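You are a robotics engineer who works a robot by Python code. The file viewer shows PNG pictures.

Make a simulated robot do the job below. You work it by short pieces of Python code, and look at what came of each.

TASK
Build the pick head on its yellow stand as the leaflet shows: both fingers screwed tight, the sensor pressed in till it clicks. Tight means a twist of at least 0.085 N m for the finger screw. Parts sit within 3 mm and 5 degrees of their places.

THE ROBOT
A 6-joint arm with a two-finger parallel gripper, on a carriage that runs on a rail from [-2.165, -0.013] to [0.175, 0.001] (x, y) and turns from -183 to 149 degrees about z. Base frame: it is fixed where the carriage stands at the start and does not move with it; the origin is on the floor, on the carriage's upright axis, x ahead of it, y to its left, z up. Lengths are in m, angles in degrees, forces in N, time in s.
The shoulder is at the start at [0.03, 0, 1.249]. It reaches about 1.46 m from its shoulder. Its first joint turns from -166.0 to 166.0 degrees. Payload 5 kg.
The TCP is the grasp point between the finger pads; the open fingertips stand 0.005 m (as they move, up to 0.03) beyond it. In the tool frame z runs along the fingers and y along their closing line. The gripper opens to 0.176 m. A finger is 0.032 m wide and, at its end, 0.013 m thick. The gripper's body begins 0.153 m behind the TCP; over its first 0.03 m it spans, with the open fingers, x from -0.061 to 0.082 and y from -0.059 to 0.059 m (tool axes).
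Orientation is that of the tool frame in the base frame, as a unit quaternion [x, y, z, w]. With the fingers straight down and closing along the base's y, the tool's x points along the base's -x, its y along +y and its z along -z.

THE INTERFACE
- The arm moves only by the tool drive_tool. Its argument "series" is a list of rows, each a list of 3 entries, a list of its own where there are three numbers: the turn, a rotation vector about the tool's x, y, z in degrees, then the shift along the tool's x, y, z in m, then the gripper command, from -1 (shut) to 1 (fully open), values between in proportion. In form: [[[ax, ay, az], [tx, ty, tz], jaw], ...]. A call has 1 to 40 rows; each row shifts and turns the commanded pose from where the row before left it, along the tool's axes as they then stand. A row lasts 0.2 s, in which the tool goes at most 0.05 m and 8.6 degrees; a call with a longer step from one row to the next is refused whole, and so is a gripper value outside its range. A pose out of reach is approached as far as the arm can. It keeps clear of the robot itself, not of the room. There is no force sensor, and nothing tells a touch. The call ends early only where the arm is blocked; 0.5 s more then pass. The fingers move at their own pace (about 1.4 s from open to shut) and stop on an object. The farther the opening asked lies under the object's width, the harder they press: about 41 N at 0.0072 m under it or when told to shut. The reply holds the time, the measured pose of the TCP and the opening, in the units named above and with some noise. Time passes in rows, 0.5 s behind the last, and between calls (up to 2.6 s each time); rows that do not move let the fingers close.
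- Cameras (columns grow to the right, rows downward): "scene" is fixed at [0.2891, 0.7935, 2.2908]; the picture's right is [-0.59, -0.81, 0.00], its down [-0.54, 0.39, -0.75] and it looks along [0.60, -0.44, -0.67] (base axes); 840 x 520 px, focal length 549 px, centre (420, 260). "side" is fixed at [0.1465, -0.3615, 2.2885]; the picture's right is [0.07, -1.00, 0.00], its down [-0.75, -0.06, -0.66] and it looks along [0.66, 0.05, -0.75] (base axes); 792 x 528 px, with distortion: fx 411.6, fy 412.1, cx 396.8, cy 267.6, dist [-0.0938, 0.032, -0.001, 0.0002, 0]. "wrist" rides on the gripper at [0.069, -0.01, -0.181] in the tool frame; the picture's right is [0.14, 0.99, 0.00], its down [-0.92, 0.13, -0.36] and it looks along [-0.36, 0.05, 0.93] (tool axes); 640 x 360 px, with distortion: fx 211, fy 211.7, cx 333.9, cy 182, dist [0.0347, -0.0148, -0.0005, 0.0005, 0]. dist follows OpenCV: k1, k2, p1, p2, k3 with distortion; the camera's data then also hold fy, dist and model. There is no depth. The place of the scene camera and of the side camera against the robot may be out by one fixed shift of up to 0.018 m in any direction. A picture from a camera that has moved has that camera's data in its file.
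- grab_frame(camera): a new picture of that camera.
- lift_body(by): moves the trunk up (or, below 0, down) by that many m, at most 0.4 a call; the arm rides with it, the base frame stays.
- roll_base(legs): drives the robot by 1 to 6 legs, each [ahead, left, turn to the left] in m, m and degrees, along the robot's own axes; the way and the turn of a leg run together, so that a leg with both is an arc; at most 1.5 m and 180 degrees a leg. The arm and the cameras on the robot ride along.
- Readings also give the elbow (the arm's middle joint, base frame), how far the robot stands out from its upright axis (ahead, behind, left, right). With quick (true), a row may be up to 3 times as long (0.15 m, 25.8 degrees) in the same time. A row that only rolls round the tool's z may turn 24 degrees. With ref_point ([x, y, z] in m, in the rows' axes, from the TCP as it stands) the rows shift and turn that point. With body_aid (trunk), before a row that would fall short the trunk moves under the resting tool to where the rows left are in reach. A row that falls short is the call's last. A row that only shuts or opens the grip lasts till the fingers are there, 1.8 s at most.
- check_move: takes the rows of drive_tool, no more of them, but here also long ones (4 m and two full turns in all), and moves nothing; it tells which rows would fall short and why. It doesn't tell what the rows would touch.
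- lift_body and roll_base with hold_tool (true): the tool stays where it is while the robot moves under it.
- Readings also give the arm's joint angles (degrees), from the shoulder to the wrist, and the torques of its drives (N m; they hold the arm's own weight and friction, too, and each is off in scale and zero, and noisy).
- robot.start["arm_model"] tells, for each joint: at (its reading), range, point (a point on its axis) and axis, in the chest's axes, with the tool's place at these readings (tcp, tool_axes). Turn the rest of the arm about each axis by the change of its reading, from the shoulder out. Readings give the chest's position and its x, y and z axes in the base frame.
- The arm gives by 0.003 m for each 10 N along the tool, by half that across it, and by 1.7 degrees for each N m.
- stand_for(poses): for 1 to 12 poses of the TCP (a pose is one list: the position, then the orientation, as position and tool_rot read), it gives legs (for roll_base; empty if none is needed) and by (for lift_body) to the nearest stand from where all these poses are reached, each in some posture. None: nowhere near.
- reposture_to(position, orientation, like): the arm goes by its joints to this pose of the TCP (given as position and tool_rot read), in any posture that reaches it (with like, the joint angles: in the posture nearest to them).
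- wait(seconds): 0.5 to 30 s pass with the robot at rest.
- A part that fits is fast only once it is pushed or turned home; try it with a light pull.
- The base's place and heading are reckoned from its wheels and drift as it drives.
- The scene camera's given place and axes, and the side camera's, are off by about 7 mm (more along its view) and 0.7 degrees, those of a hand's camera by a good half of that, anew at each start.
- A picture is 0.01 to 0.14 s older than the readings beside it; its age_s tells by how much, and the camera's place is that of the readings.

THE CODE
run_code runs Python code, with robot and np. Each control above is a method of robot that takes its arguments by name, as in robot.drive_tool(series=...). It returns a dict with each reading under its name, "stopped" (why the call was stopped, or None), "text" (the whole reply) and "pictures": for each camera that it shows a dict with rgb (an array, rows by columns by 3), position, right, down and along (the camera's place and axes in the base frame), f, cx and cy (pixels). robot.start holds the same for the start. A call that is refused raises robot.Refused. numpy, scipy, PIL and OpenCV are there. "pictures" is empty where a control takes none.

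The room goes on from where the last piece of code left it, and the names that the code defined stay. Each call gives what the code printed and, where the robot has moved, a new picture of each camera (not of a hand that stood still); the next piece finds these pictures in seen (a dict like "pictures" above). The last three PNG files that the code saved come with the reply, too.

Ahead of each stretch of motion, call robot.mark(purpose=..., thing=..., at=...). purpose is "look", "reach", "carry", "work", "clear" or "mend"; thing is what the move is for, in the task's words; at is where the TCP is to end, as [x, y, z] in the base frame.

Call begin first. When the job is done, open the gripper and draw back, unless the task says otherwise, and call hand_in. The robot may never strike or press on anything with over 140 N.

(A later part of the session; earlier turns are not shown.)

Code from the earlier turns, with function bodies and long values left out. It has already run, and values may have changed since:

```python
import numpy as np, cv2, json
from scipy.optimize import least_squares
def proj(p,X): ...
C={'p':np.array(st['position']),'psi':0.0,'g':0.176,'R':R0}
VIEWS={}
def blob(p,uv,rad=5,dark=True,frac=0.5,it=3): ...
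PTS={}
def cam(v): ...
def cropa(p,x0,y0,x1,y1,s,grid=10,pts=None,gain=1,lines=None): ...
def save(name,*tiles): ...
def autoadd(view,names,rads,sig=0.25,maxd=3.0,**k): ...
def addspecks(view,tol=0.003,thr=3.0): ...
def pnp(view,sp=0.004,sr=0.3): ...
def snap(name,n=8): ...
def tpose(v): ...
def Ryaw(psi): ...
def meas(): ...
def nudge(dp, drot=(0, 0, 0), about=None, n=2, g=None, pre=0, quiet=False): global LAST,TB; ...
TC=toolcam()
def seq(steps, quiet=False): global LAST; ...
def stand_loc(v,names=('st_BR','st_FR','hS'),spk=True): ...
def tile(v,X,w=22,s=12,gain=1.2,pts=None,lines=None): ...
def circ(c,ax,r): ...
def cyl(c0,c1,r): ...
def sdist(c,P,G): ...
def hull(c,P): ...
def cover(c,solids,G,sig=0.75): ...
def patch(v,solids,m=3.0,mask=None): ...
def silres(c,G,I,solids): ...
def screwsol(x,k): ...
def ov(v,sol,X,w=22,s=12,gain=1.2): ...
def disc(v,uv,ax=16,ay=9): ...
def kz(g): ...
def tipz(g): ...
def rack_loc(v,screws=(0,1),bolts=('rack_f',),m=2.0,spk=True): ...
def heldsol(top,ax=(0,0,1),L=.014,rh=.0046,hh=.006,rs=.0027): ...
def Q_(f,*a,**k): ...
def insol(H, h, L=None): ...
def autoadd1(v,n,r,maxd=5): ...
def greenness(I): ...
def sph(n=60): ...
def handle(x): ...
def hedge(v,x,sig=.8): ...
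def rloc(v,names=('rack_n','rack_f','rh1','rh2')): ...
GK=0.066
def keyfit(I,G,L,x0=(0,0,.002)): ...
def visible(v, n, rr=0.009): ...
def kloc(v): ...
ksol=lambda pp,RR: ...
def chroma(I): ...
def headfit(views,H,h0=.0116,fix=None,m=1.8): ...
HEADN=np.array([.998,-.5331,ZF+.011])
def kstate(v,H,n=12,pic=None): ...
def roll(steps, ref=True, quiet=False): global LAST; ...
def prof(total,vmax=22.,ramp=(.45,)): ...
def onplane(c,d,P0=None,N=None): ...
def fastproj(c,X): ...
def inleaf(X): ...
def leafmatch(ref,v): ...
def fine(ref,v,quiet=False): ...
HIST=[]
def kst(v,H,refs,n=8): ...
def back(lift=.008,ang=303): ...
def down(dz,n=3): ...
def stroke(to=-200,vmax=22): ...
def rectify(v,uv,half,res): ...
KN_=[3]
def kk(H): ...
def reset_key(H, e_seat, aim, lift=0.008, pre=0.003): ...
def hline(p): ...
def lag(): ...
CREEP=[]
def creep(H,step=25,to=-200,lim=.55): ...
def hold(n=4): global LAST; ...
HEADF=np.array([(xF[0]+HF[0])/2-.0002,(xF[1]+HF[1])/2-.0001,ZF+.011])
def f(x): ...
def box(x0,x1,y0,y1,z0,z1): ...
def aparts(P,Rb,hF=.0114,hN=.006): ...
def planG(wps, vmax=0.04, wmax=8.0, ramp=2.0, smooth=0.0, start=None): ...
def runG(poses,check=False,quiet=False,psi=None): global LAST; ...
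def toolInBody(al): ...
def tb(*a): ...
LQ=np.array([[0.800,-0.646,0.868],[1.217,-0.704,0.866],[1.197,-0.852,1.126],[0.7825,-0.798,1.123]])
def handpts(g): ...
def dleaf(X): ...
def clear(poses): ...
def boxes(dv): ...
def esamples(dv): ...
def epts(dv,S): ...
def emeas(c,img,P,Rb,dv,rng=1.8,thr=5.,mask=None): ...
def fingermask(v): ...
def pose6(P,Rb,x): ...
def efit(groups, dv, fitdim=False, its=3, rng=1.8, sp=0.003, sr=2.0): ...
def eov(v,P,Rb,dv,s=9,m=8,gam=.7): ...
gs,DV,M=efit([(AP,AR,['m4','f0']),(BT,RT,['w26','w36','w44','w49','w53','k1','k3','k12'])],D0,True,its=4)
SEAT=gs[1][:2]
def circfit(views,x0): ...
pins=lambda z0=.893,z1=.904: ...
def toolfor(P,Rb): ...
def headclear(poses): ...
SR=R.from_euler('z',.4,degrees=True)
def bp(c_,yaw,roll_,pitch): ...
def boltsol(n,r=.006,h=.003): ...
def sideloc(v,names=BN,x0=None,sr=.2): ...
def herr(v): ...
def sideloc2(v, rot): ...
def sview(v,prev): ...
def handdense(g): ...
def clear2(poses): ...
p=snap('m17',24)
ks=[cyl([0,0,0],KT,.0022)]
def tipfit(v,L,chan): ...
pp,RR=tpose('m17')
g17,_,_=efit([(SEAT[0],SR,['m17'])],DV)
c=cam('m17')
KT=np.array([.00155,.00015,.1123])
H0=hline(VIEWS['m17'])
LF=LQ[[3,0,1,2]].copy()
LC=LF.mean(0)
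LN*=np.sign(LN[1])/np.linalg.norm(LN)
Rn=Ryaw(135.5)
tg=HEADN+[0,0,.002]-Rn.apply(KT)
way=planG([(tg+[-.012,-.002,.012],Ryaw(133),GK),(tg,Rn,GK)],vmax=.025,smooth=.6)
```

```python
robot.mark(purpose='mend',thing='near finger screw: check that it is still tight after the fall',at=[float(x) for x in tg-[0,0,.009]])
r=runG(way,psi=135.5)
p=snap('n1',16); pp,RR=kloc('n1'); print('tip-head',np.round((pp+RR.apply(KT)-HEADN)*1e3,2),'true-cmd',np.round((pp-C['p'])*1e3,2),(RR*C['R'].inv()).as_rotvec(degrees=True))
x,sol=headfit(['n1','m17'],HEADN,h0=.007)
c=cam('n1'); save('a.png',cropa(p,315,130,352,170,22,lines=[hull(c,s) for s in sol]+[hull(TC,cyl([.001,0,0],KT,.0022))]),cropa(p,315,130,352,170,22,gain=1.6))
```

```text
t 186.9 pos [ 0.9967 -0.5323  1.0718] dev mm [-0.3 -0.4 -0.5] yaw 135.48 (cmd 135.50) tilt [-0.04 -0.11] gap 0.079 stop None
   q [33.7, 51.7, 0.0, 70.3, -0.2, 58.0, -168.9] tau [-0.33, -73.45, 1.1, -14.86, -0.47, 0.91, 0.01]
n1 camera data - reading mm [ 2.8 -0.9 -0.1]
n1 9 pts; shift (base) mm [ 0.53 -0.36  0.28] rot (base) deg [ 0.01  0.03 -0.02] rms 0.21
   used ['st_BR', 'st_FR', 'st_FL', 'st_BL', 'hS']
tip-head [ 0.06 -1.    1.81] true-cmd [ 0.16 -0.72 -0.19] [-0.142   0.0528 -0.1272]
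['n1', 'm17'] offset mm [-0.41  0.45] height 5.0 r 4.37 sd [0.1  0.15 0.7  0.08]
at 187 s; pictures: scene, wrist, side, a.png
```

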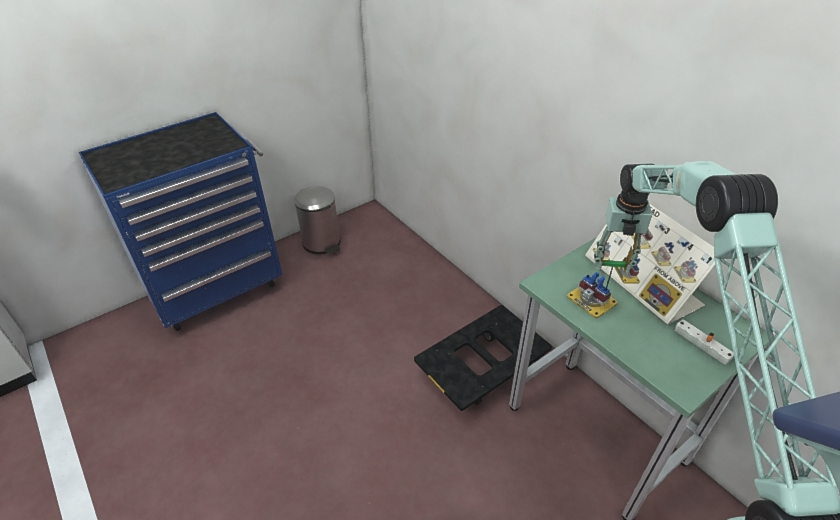

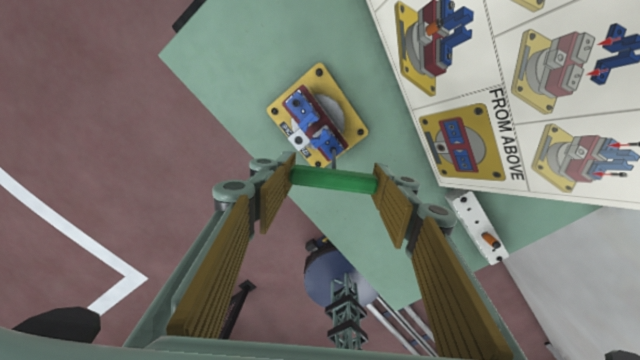

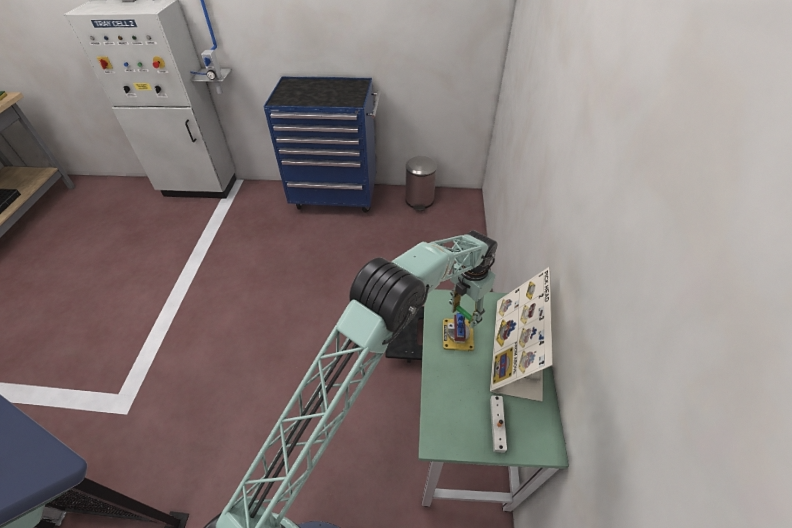

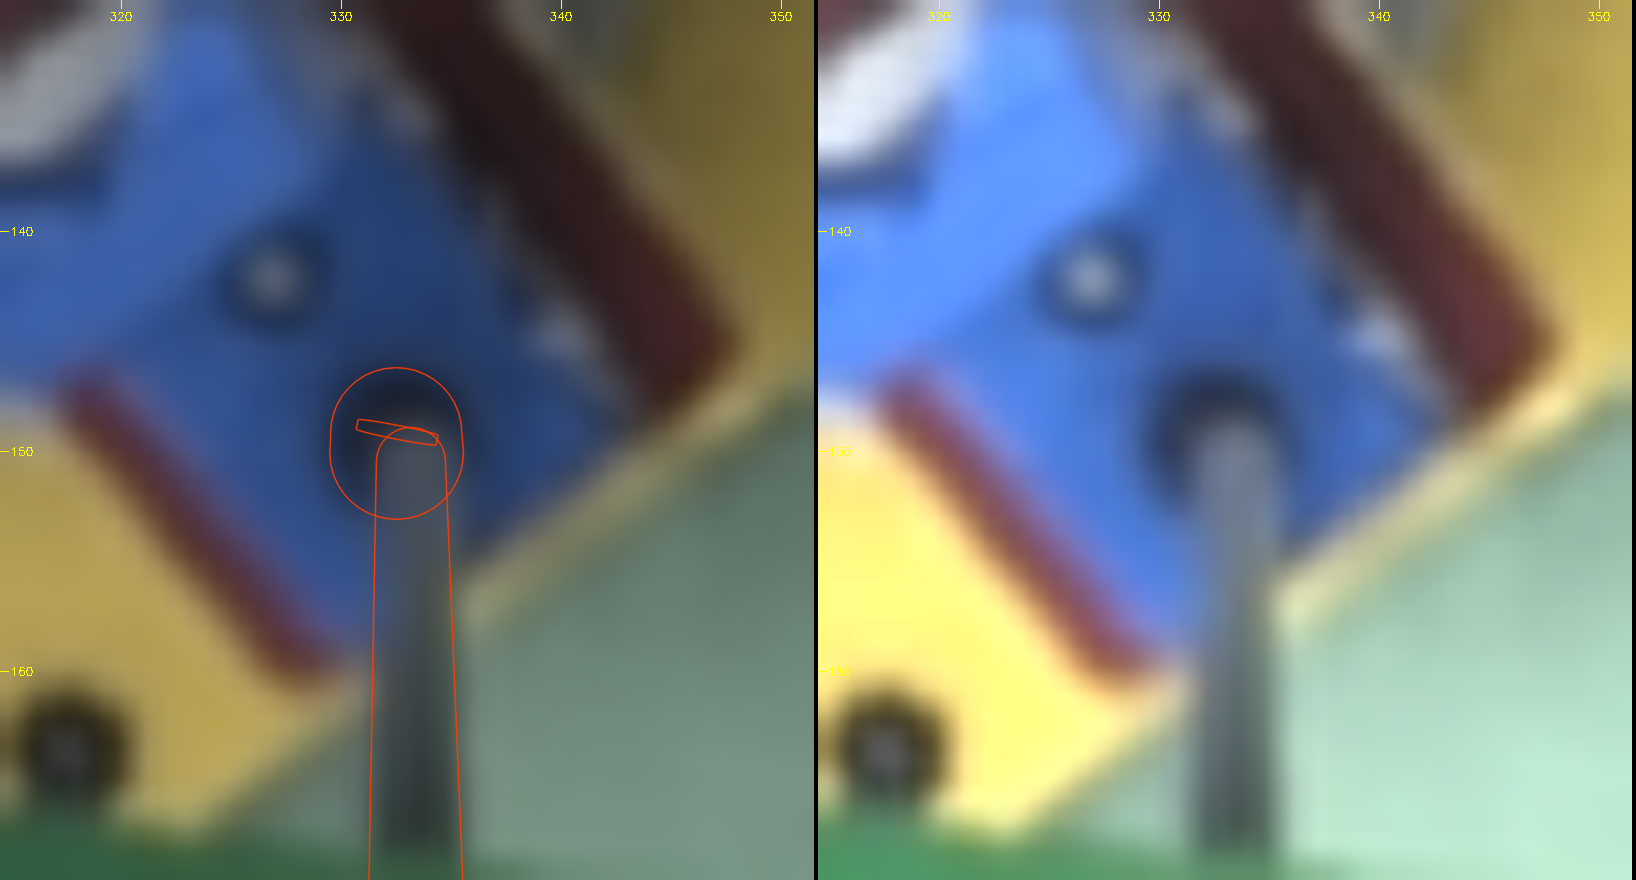

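```python
REFS=['n1']; HN=HEADN+[-.0002,.0002,0]
r=nudge([-.00025,.0012,-.0098],n=4,pre=1)
e,pp,RR=kk(HN)
v='k%d'%KN_[0]; save('a.png',cropa(VIEWS[v],315,130,352,170,22,gain=1.5),cropa(VIEWS['k11'],315,130,352,170,22,gain=1.5))
```

```text
t 187.9 pos [ 0.9982 -0.5293  1.0651] dev mm [1.5 1.4 2.6] yaw 135.44 (cmd 135.50) tilt [ 0.29 -0.49] gap 0.079 stop None
   q [33.5, 51.6, 0.0, 71.5, -0.3, 56.4, -168.7] tau [-0.92, -65.48, 1.03, -12.73, -0.4, 1.59, -0.11]
k13 psi 136 ref n1 tip-head [ 0.27  0.05 -4.79] true-cmd [-0.39  0.2   2.98] yaw-cmd -0.17 tau2 -65.5 tau7 -0.11 q7 -168.7 gap 0.079
at 188 s; pictures: scene, wrist, side, a.png
```

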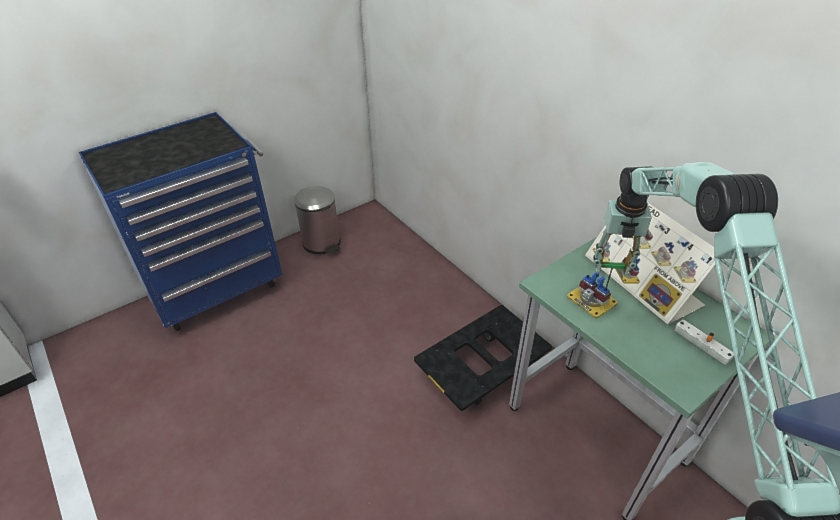

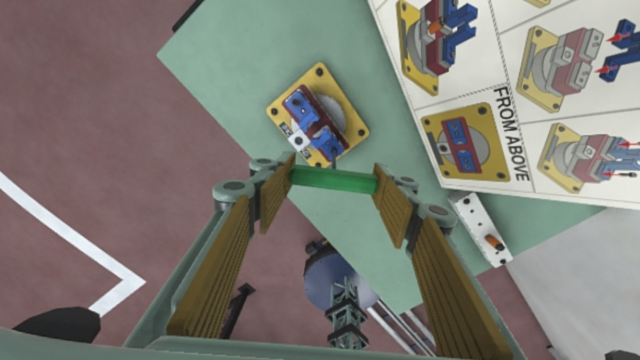

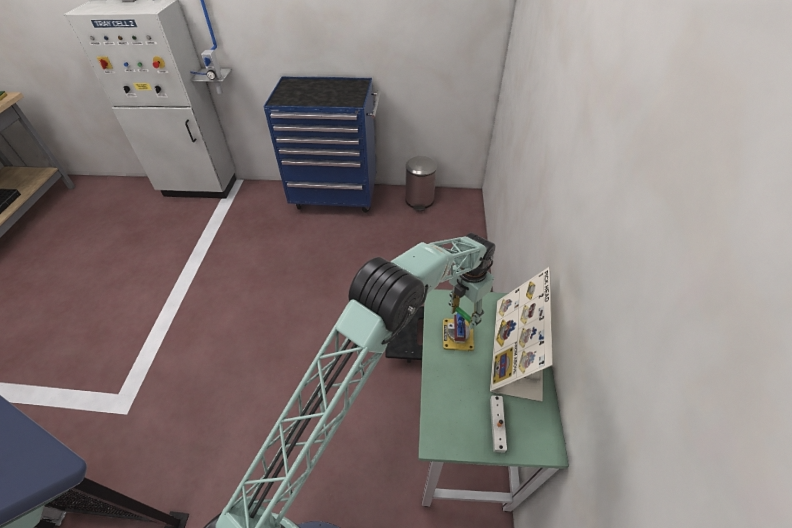

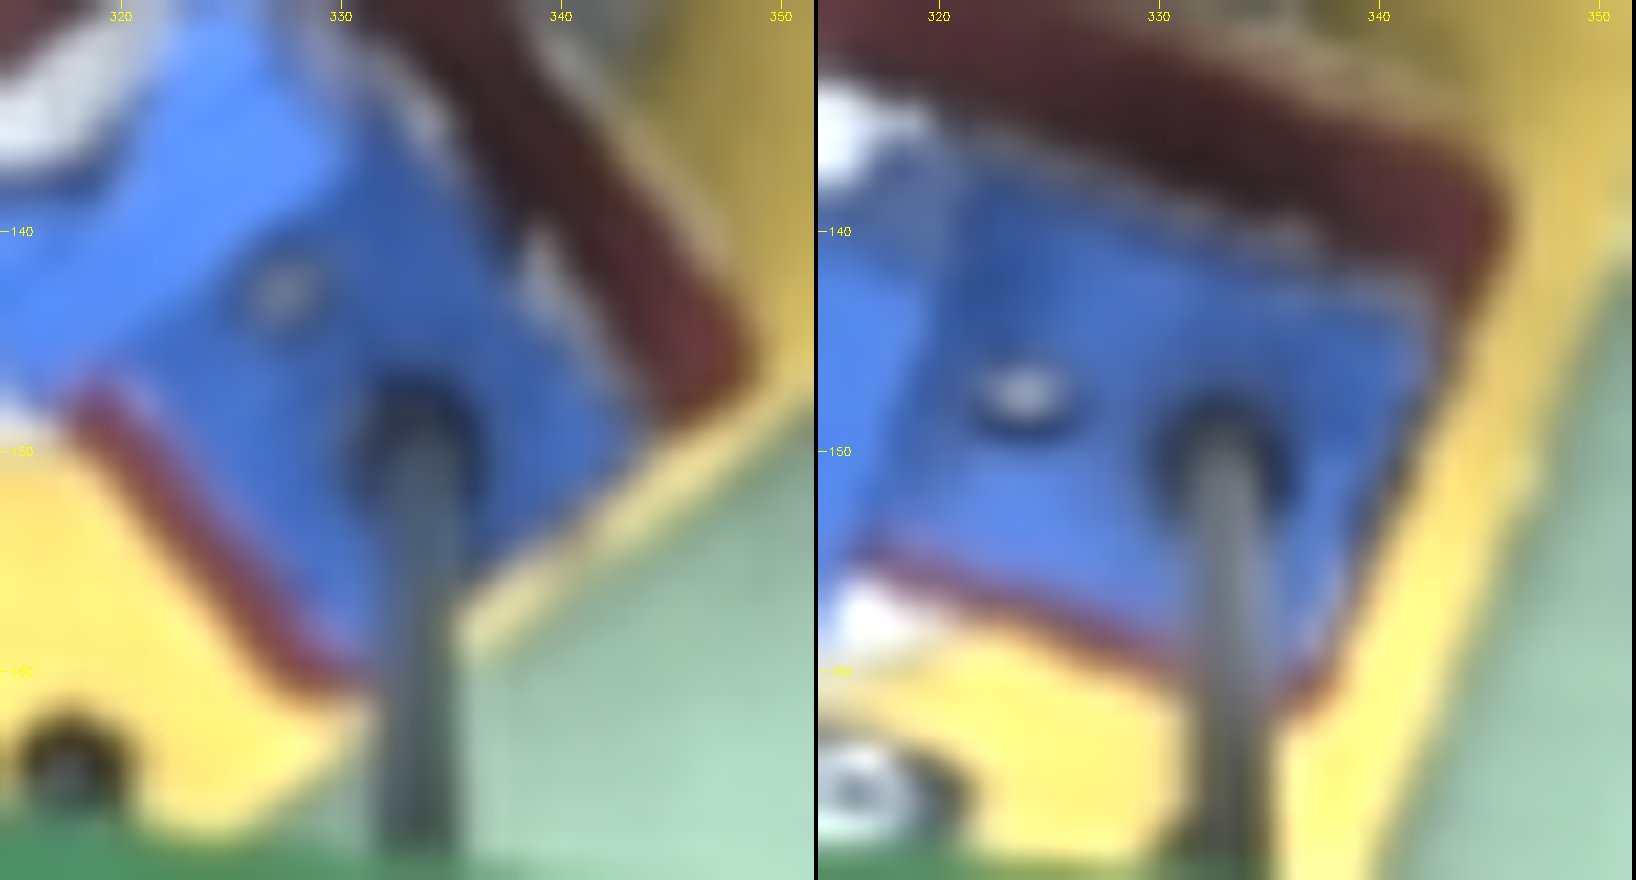

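```python
r=roll([(0,-3.),(0,-2.5)],quiet=True); print('lag',lag(),'tau7',r['joint torques'][6])
e,pp,RR=kk(HN); print(hline(VIEWS['k%d'%KN_[0]]),H0)
```

```text
lag 0.7137348306152376 tau7 0.18
k14 psi 130 ref n1 tip-head [ 0.16  0.75 -4.78] true-cmd [-0.71 -0.16  3.01] yaw-cmd 0.73 tau2 -66.6 tau7 0.18 q7 -164.5 gap 0.079
(np.float64(7.48), np.float64(188.51)) (np.float64(7.22), np.float64(188.7))
at 189 s; pictures: scene, wrist, side
```

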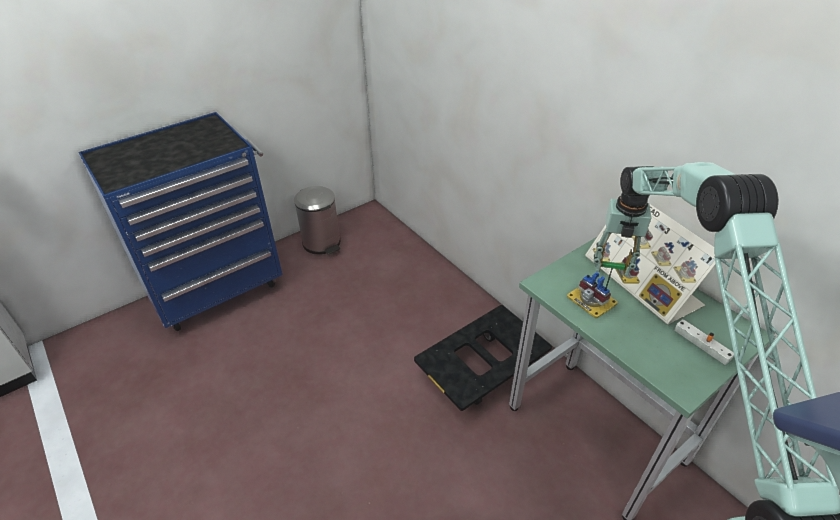

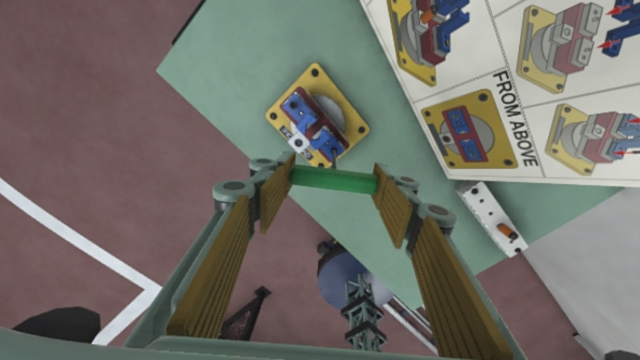

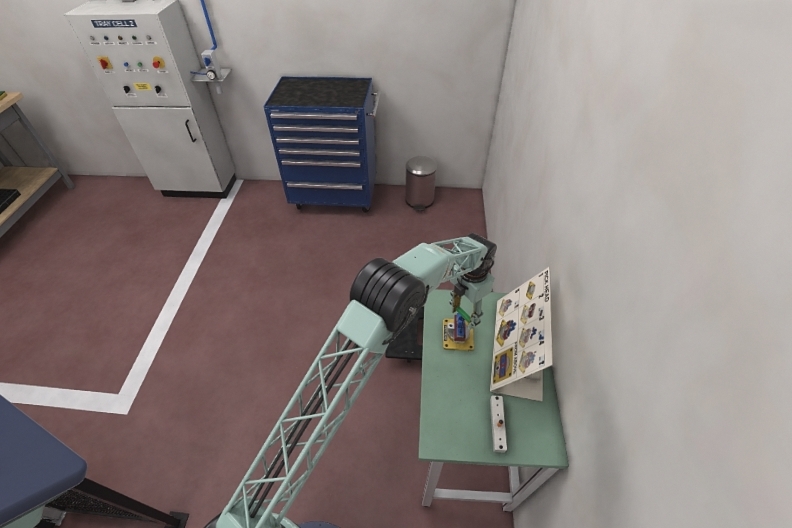

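```python
robot.mark(purpose='clear',thing='near finger screw',at=[float(x) for x in C['p']+[0,0,.008]])
r=roll([(0,2.7),(0.001,2.3),(.002,0),(.0025,0),(.0025,0)],quiet=True); print('lag',lag(),'tau',r['joint torques'])
e,pp,RR=kk(HN); v='k%d'%KN_[0]
def headshift(v,ref='n1'):
    # warp ref onto v through the plane of the finger feet and compare
    c,cr=cam(v),cam(ref); out=[]; T=[]
    for nm,x0,x1 in(('near',.986,1.018),('far',1.058,1.092),('bracket',1.026,1.05)):
        z=.9275 if nm=='bracket' else .947; ys=np.arange(-.511,-.484,.0004) if nm=='bracket' else np.arange(-.548,-.517,.0004)
        X,Y=np.meshgrid(np.arange(x0,x1,.0004),ys); P=np.c_[X.ravel(),Y.ravel(),np.full(X.size,z)]; W=[]
        for cc_,vv in((cr,ref),(c,v)):
            u=proj(cc_,P).astype(np.float32); W.append(cv2.remap(VIEWS[vv]['f32'],u[:,0].reshape(X.shape),u[:,1].reshape(X.shape),cv2.INTER_CUBIC))
        T.append(cv2.resize(np.clip(np.vstack(W)*1.3,0,255).astype(np.uint8),None,fx=5,fy=5,interpolation=cv2.INTER_CUBIC))
    return T
save('a.png',cropa(VIEWS[v],275,75,360,172,10,gain=1.3),cropa(VIEWS['n1'],275,75,360,172,10,gain=1.3))
gq,_,_=efit([(SEAT[0],SR,[v]),(SEAT[0],SR,['n1'])],DV)
```

```text
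lag -0.2838001804345822 tau [-0.04, -72.59, 1.97, -14.5, -0.33, 0.89, -0.15]
k15 psi 135 ref n1 tip-head [ 0.7   1.39 -0.09] true-cmd [ 0.3  0.5 -0.3] yaw-cmd -0.31 tau2 -72.6 tau7 -0.15 q7 -168.4 gap 0.079
n 321 median px 0.25
['k15'] [ 1.0371 -0.5319  0.8923] [-0.77 -0.13  0.09]
['n1'] [ 1.0376 -0.532   0.8931] [ 0.37 -0.1   0.09]
at 190 s; pictures: scene, wrist, side, a.png
```

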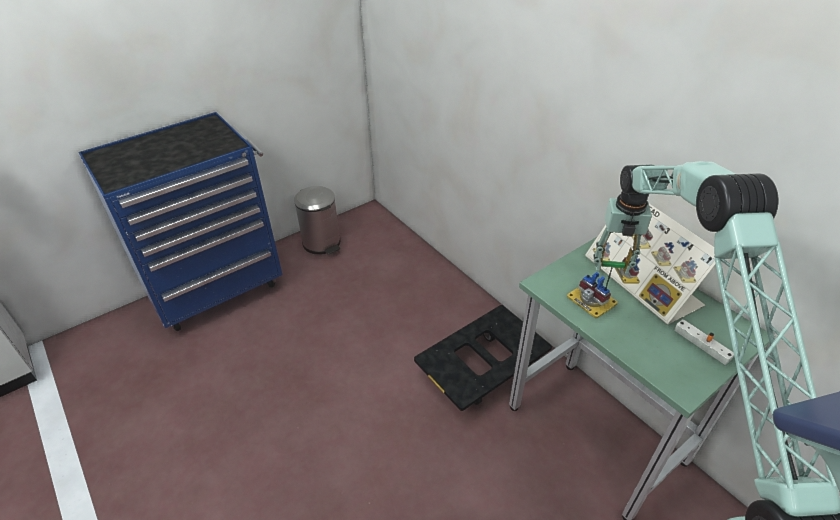

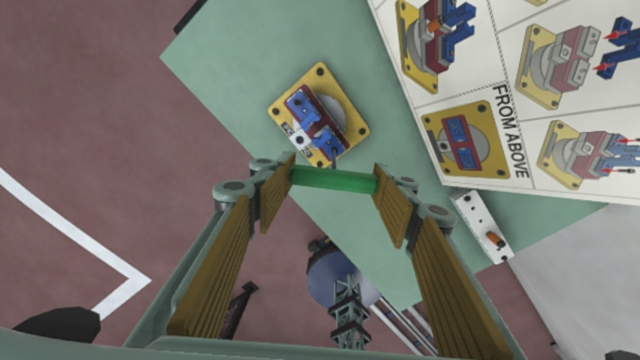

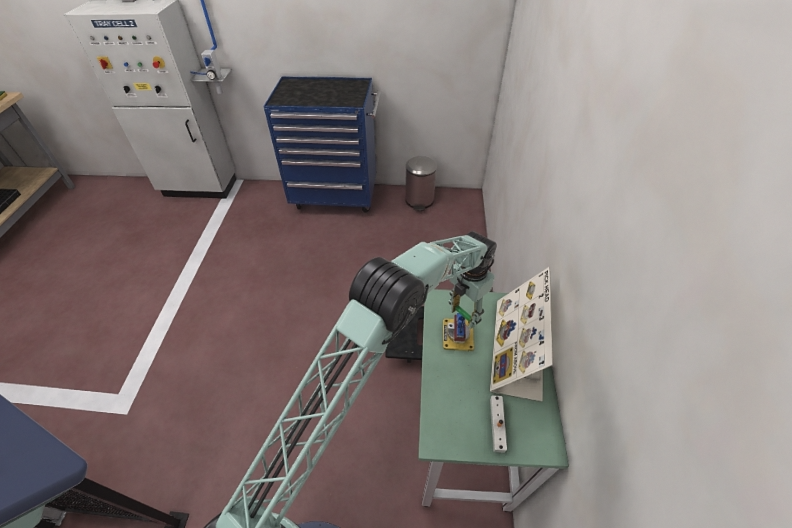

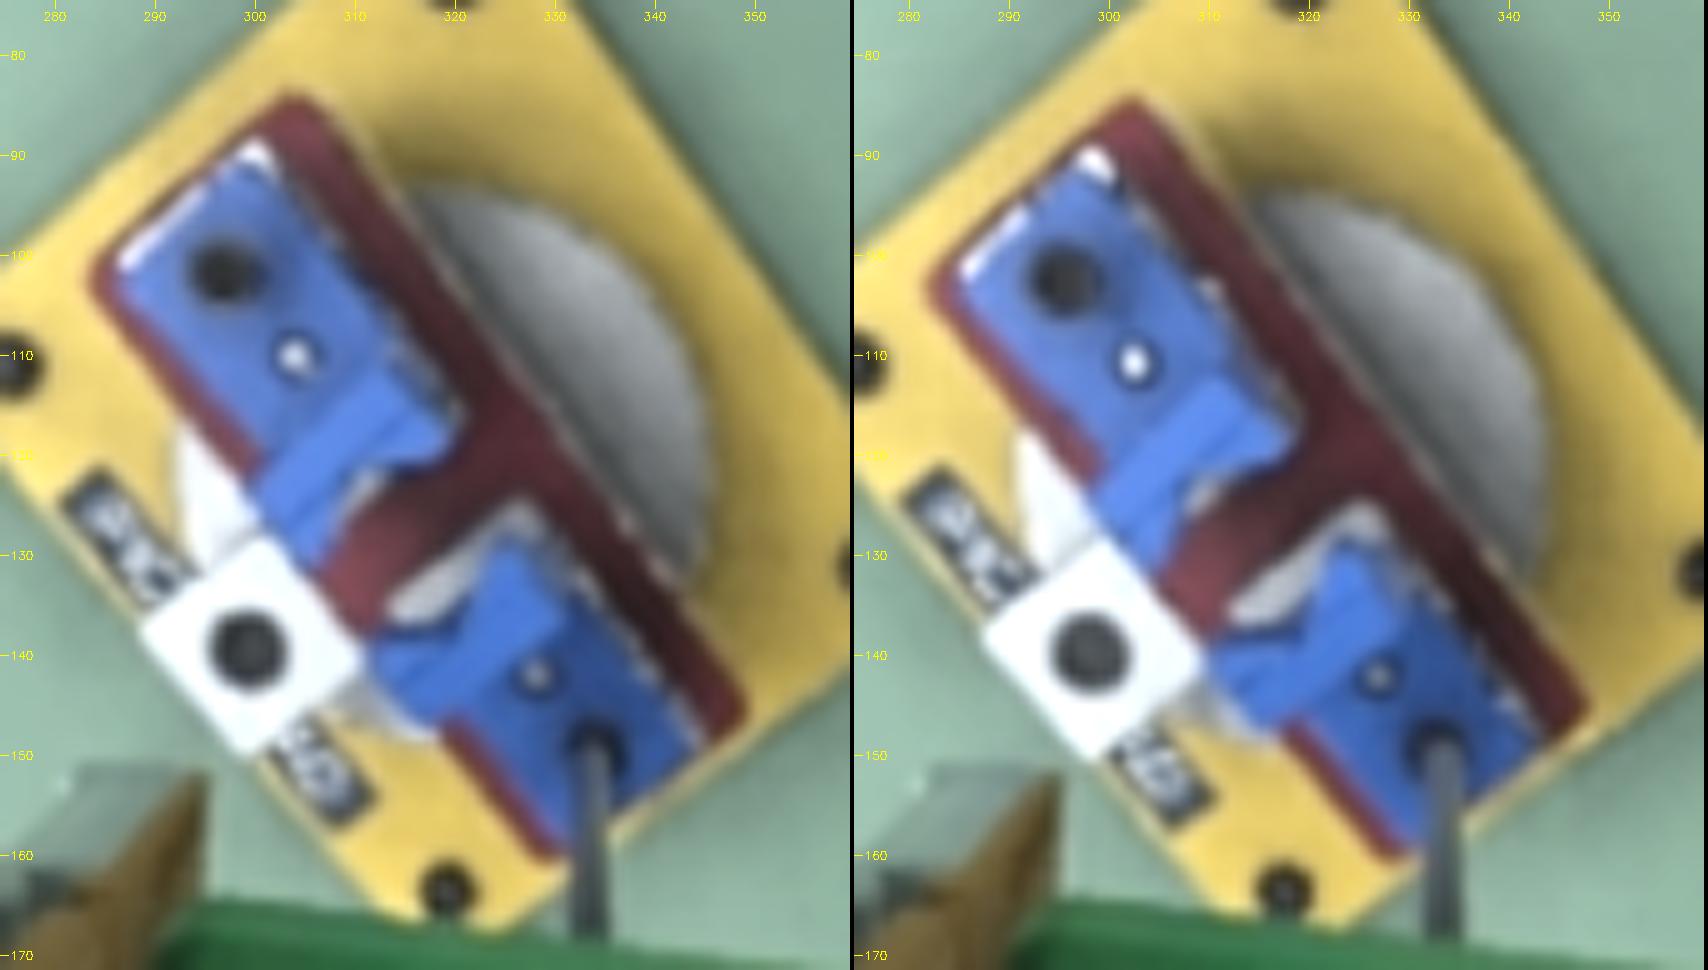

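```python
pp,RR=tpose(v); off=pp-C['p']; Rf=C['R']; k_=Rf.apply(KT)
HF=np.array([1.0774,-.5326,.958]); tipw=lambda x,y,z:(np.array([x,y,z])-k_-off*.6,Rf,GK)
robot.mark(purpose='carry',thing='hex key to the far finger screw',at=[float(x) for x in HF-k_])
way=planG([tipw(.999,-.532,.995),tipw(1.038,-.532,1.004),tipw(1.0765,-.5325,.995),tipw(HF[0],HF[1],.9635)],vmax=.022,smooth=.6)
print([np.round(w[0]+k_,3).tolist() for w in way])
r=runG(way)
p=snap('n2',16); pp,RR=kloc('n2'); pp,RR=fine('n1','n2'); print('tip-head',np.round((pp+RR.apply(KT)-HF)*1e3,2),'true-cmd',np.round((pp-C['p'])*1e3,2),(RR*C['R'].inv()).as_rotvec(degrees=True))
x,sol=headfit(['n2','k15'],HF,h0=.011)
x1,_=headfit(['n2'],HF,h0=.011)
c=cam('n2'); save('a.png',cropa(p,315,130,352,170,22,lines=[hull(c,s) for s in sol]+[hull(TC,cyl([.001,0,0],KT,.0022))]),cropa(p,315,130,352,170,22,gain=1.6))
```

```text
[[0.998, -0.532, 0.964], [0.998, -0.532, 0.979], [1.005, -0.532, 0.995], [1.025, -0.532, 1.001], [1.045, -0.532, 1.002], [1.066, -0.533, 0.997], [1.076, -0.533, 0.985], [1.077, -0.533, 0.969], [1.077, -0.533, 0.964]]
t 192.4 pos [ 1.078  -0.5319  1.0747] dev mm [ 1.8 -0.2 -1.3] yaw 134.72 (cmd 135.00) tilt [0. 0.] gap 0.079 stop None
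   q [31.2, 58.3, 0.0, 55.0, 0.1, 66.7, -165.9] tau [1.11, -77.72, 1.86, -15.05, -0.48, 0.79, -0.03]
n2 camera data - reading mm [2.3 1.  1.1]
n2 6 pts; shift (base) mm [-1.25  0.61  0.68] rot (base) deg [ 0.01  0.02 -0.01] rms 0.17
   used ['st_FL', 'st_BL']
  fine n2 83 pts, median px 0.07
tip-head [ 0.84 -0.1   4.34] true-cmd [ 0.93 -0.05 -1.34] [ 0.135  -0.0451 -0.336 ]
['n2', 'k15'] offset mm [-0.25  0.07] height 9.3 r 4.35 sd [0.08 0.12 0.81 0.07]
['n2'] offset mm [-0.38  0.7 ] height 11.5 r 4.46 sd [0.45 0.59 2.07 0.21]
at 192 s; pictures: scene, wrist, side, a.png
```

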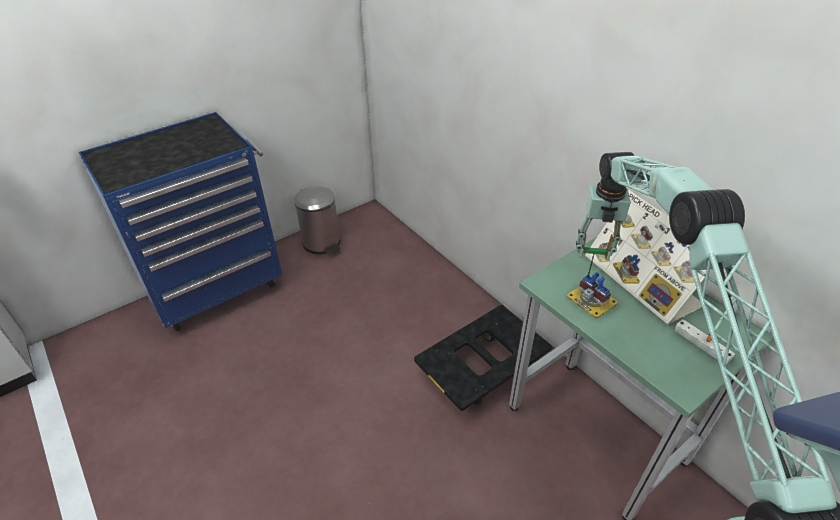

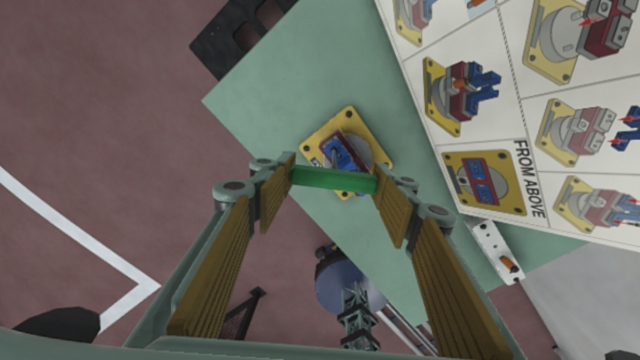

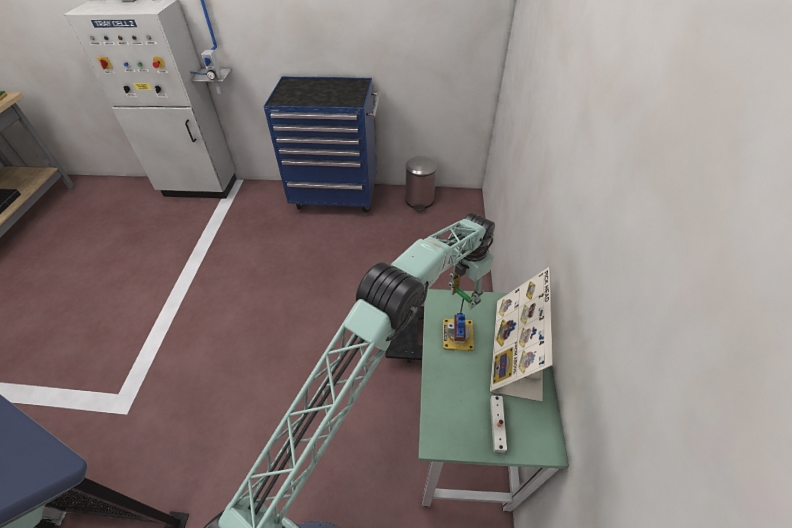

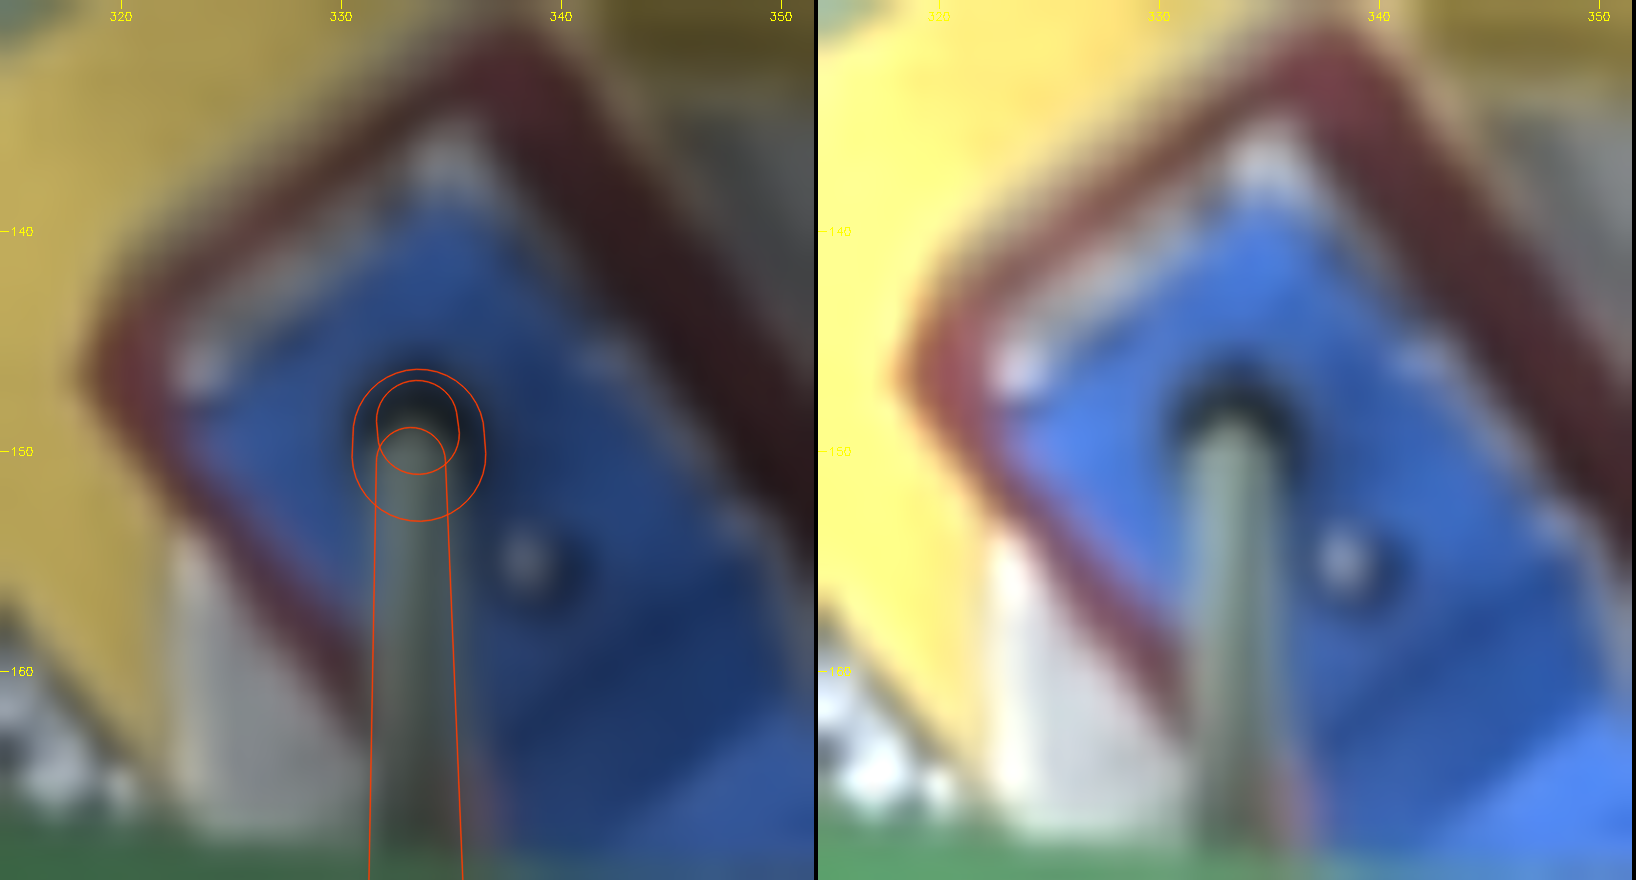

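```python
HF=HF+[-.0003,.0003,0]; REFS=['n2']
robot.mark(purpose='work',thing='far finger screw: screw tight',at=[float(x) for x in HF-k_-[0,0,.005]])
r=nudge([-.001,.0003,-.0074],n=4,pre=1)
e,pp,RR=kk(HF)
v='k%d'%KN_[0]; save('a.png',cropa(VIEWS[v],315,130,352,170,22,gain=1.5))
```

```text
t 193.3 pos [ 1.0783 -0.5314  1.0719] dev mm [ 3.1 -0.   3.3] yaw 134.72 (cmd 135.00) tilt [0.3  0.12] gap 0.079 stop None
   q [31.3, 58.3, 0.0, 55.5, 0.2, 66.0, -166.1] tau [1.74, -68.74, 0.79, -12.46, -0.64, 1.11, 0.09]
k16 psi 135 ref n2 tip-head [ 1.32 -0.9   1.6 ] true-cmd [ 1.58 -0.74  3.32] yaw-cmd -0.33 tau2 -68.7 tau7 0.09 q7 -166.1 gap 0.079
at 193 s; pictures: scene, wrist, side, a.png
```

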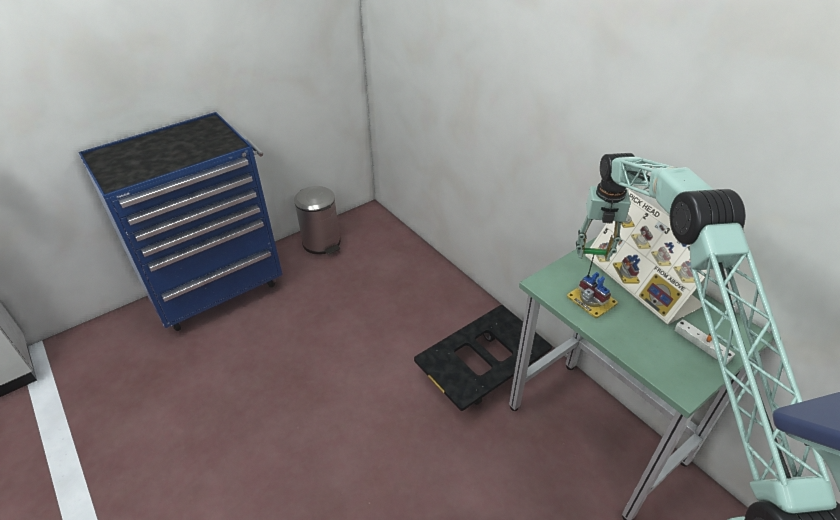

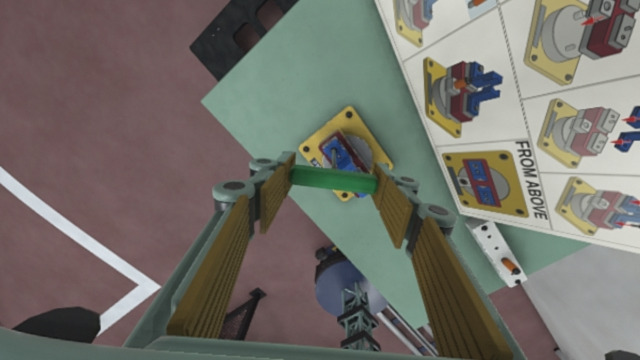

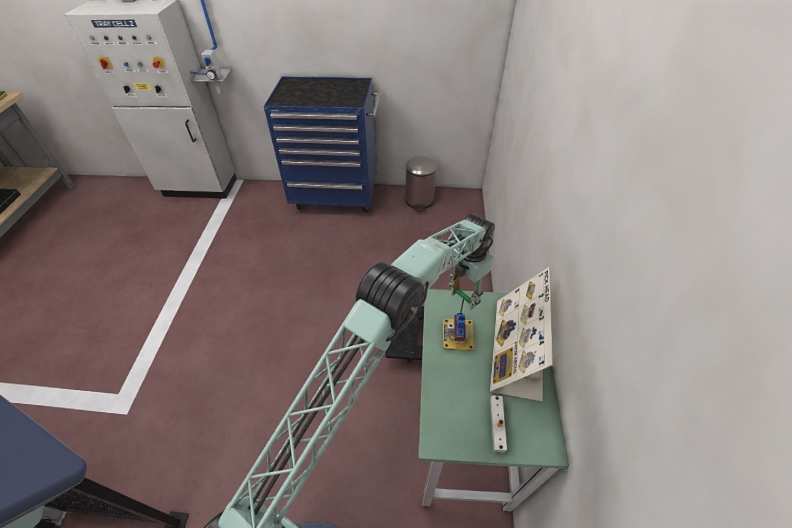

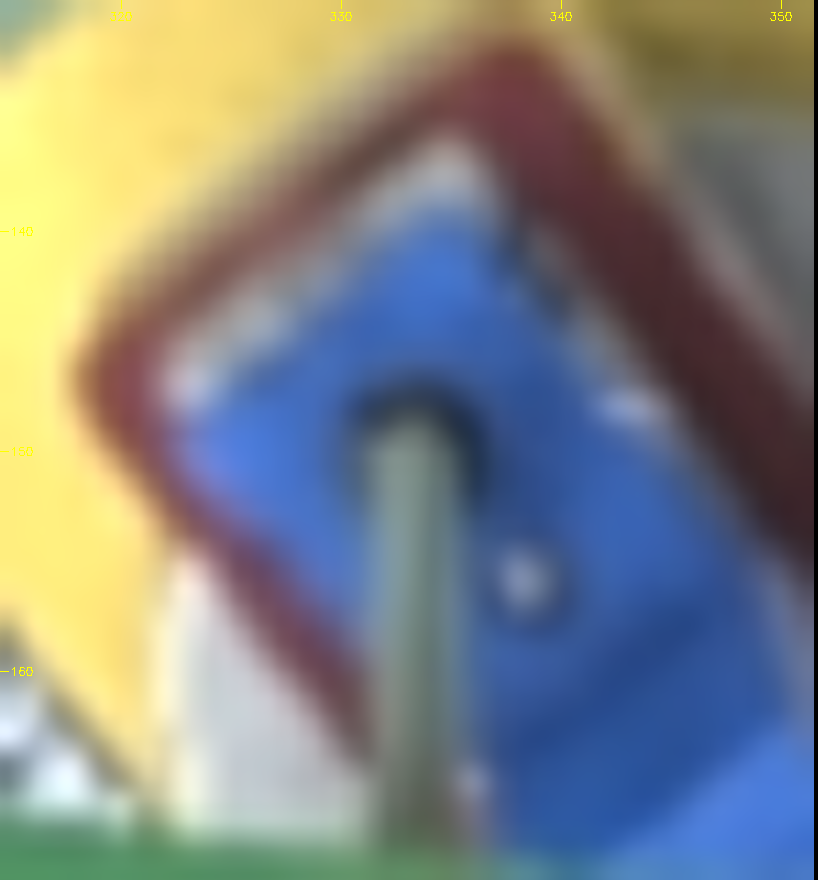

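```python
r=seq([([-.0005,.0003,.0028],0,GK),([-.0009,.0007,.0004],0,GK)])
e,pp,RR=kk(HF)
v='k%d'%KN_[0]; x1,sol=headfit([v,'k15'],HF,h0=.011)
save('a.png',cropa(VIEWS[v],315,130,352,170,22,gain=1.5,lines=[hull(TC,cyl([.001,0,0],KT,.0022))]),cropa(VIEWS[v],315,130,352,170,22,gain=1.5))
```

```text
t 193.8 pos [ 1.0779 -0.531   1.0719] dev mm [ 4.1 -0.6  0.1] yaw 134.72 (cmd 135.00) tilt [ 0.53 -0.22] gap 0.079 stop None
   q [31.3, 57.9, 0.0, 56.2, 0.2, 65.3, -166.0] tau [0.93, -72.79, 1.71, -13.22, -0.52, 1.81, 0.05]
k17 psi 135 ref n2 tip-head [ 1.29 -0.83  1.54] true-cmd [ 2.49 -1.23  0.04] yaw-cmd -0.32 tau2 -72.8 tau7 0.05 q7 -166.0 gap 0.079
['k17', 'k15'] offset mm [ 0.04 -0.25] height 9.5 r 4.32 sd [0.08 0.13 0.86 0.07]
at 194 s; pictures: scene, wrist, side, a.png
```

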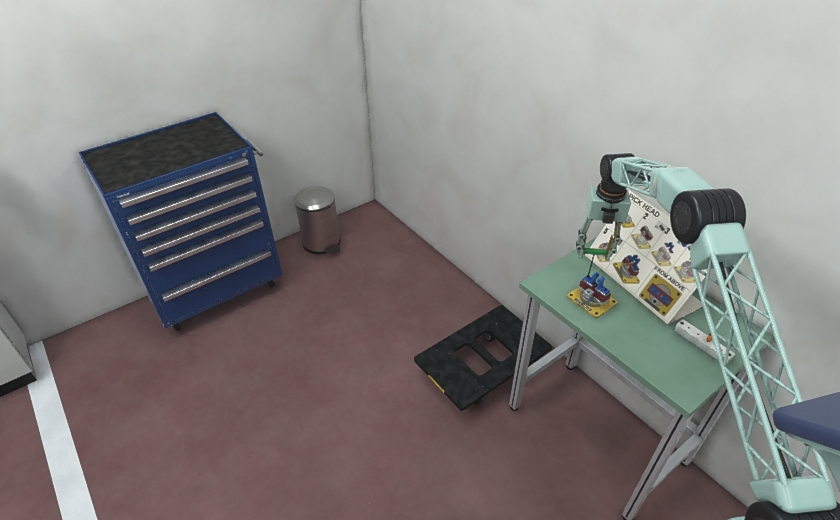

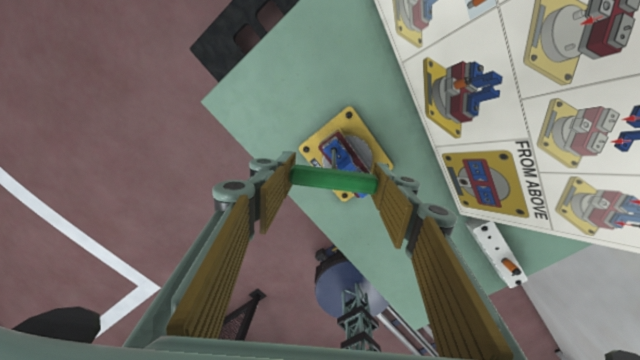

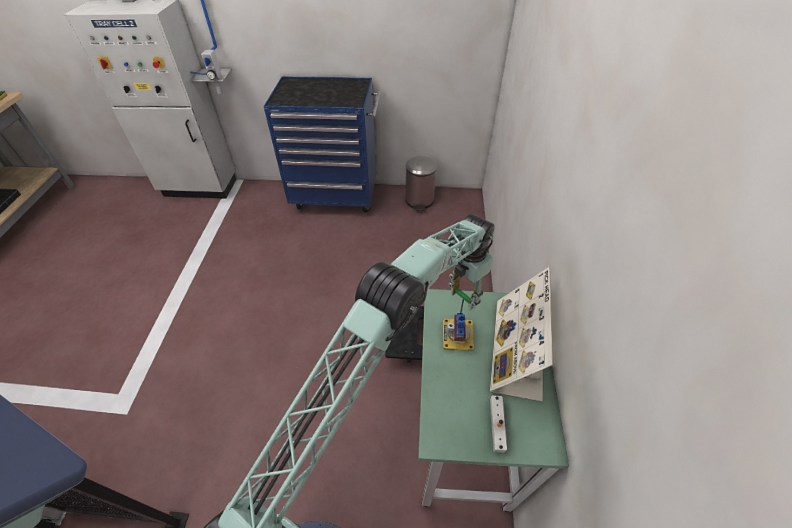

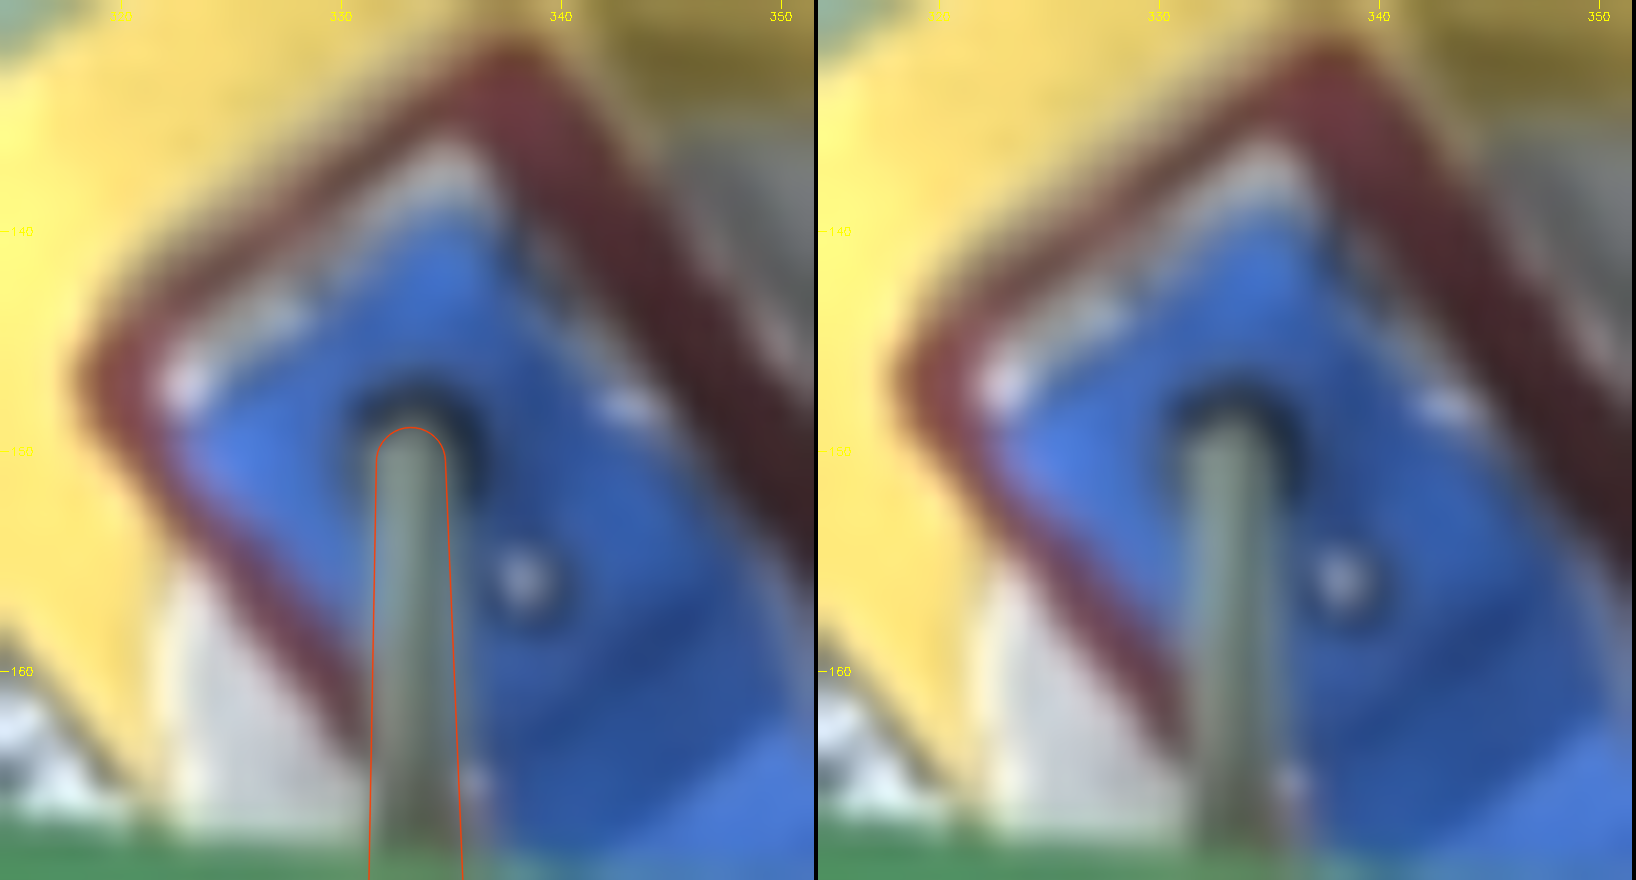

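```python
r=roll([(-.0004,-7),(-.0006,-15),(-.0006,-18),(-.0005,-18),(0,-10),(0,-4)])
e,pp,RR=kk(HF)
v='k%d'%KN_[0]
save('a.png',cropa(VIEWS[v],315,130,352,170,22,gain=1.5,lines=[hull(TC,cyl([.001,0,0],KT,.0022))]),cropa(VIEWS[v],315,130,352,170,22,gain=1.5))
```

```text
t 195.5 pos [ 1.0772 -0.531   1.0696] dev mm [ 1.5 -0.7 -0.1] yaw 62.83 (cmd 63.00) tilt [ 0.41 -0.02] gap 0.079 stop None
   q [31.2, 58.2, 0.0, 55.8, 0.3, 65.6, -94.2] tau [2.08, -78.04, 0.93, -13.21, -0.7, 1.81, -0.2]
k18 psi 63 ref n2 tip-head [ 0.29  0.34 -0.46] true-cmd [ 1.69 -0.38  0.16] yaw-cmd -0.18 tau2 -78.0 tau7 -0.20 q7 -94.2 gap 0.079
at 195 s; pictures: scene, wrist, side, a.png
```

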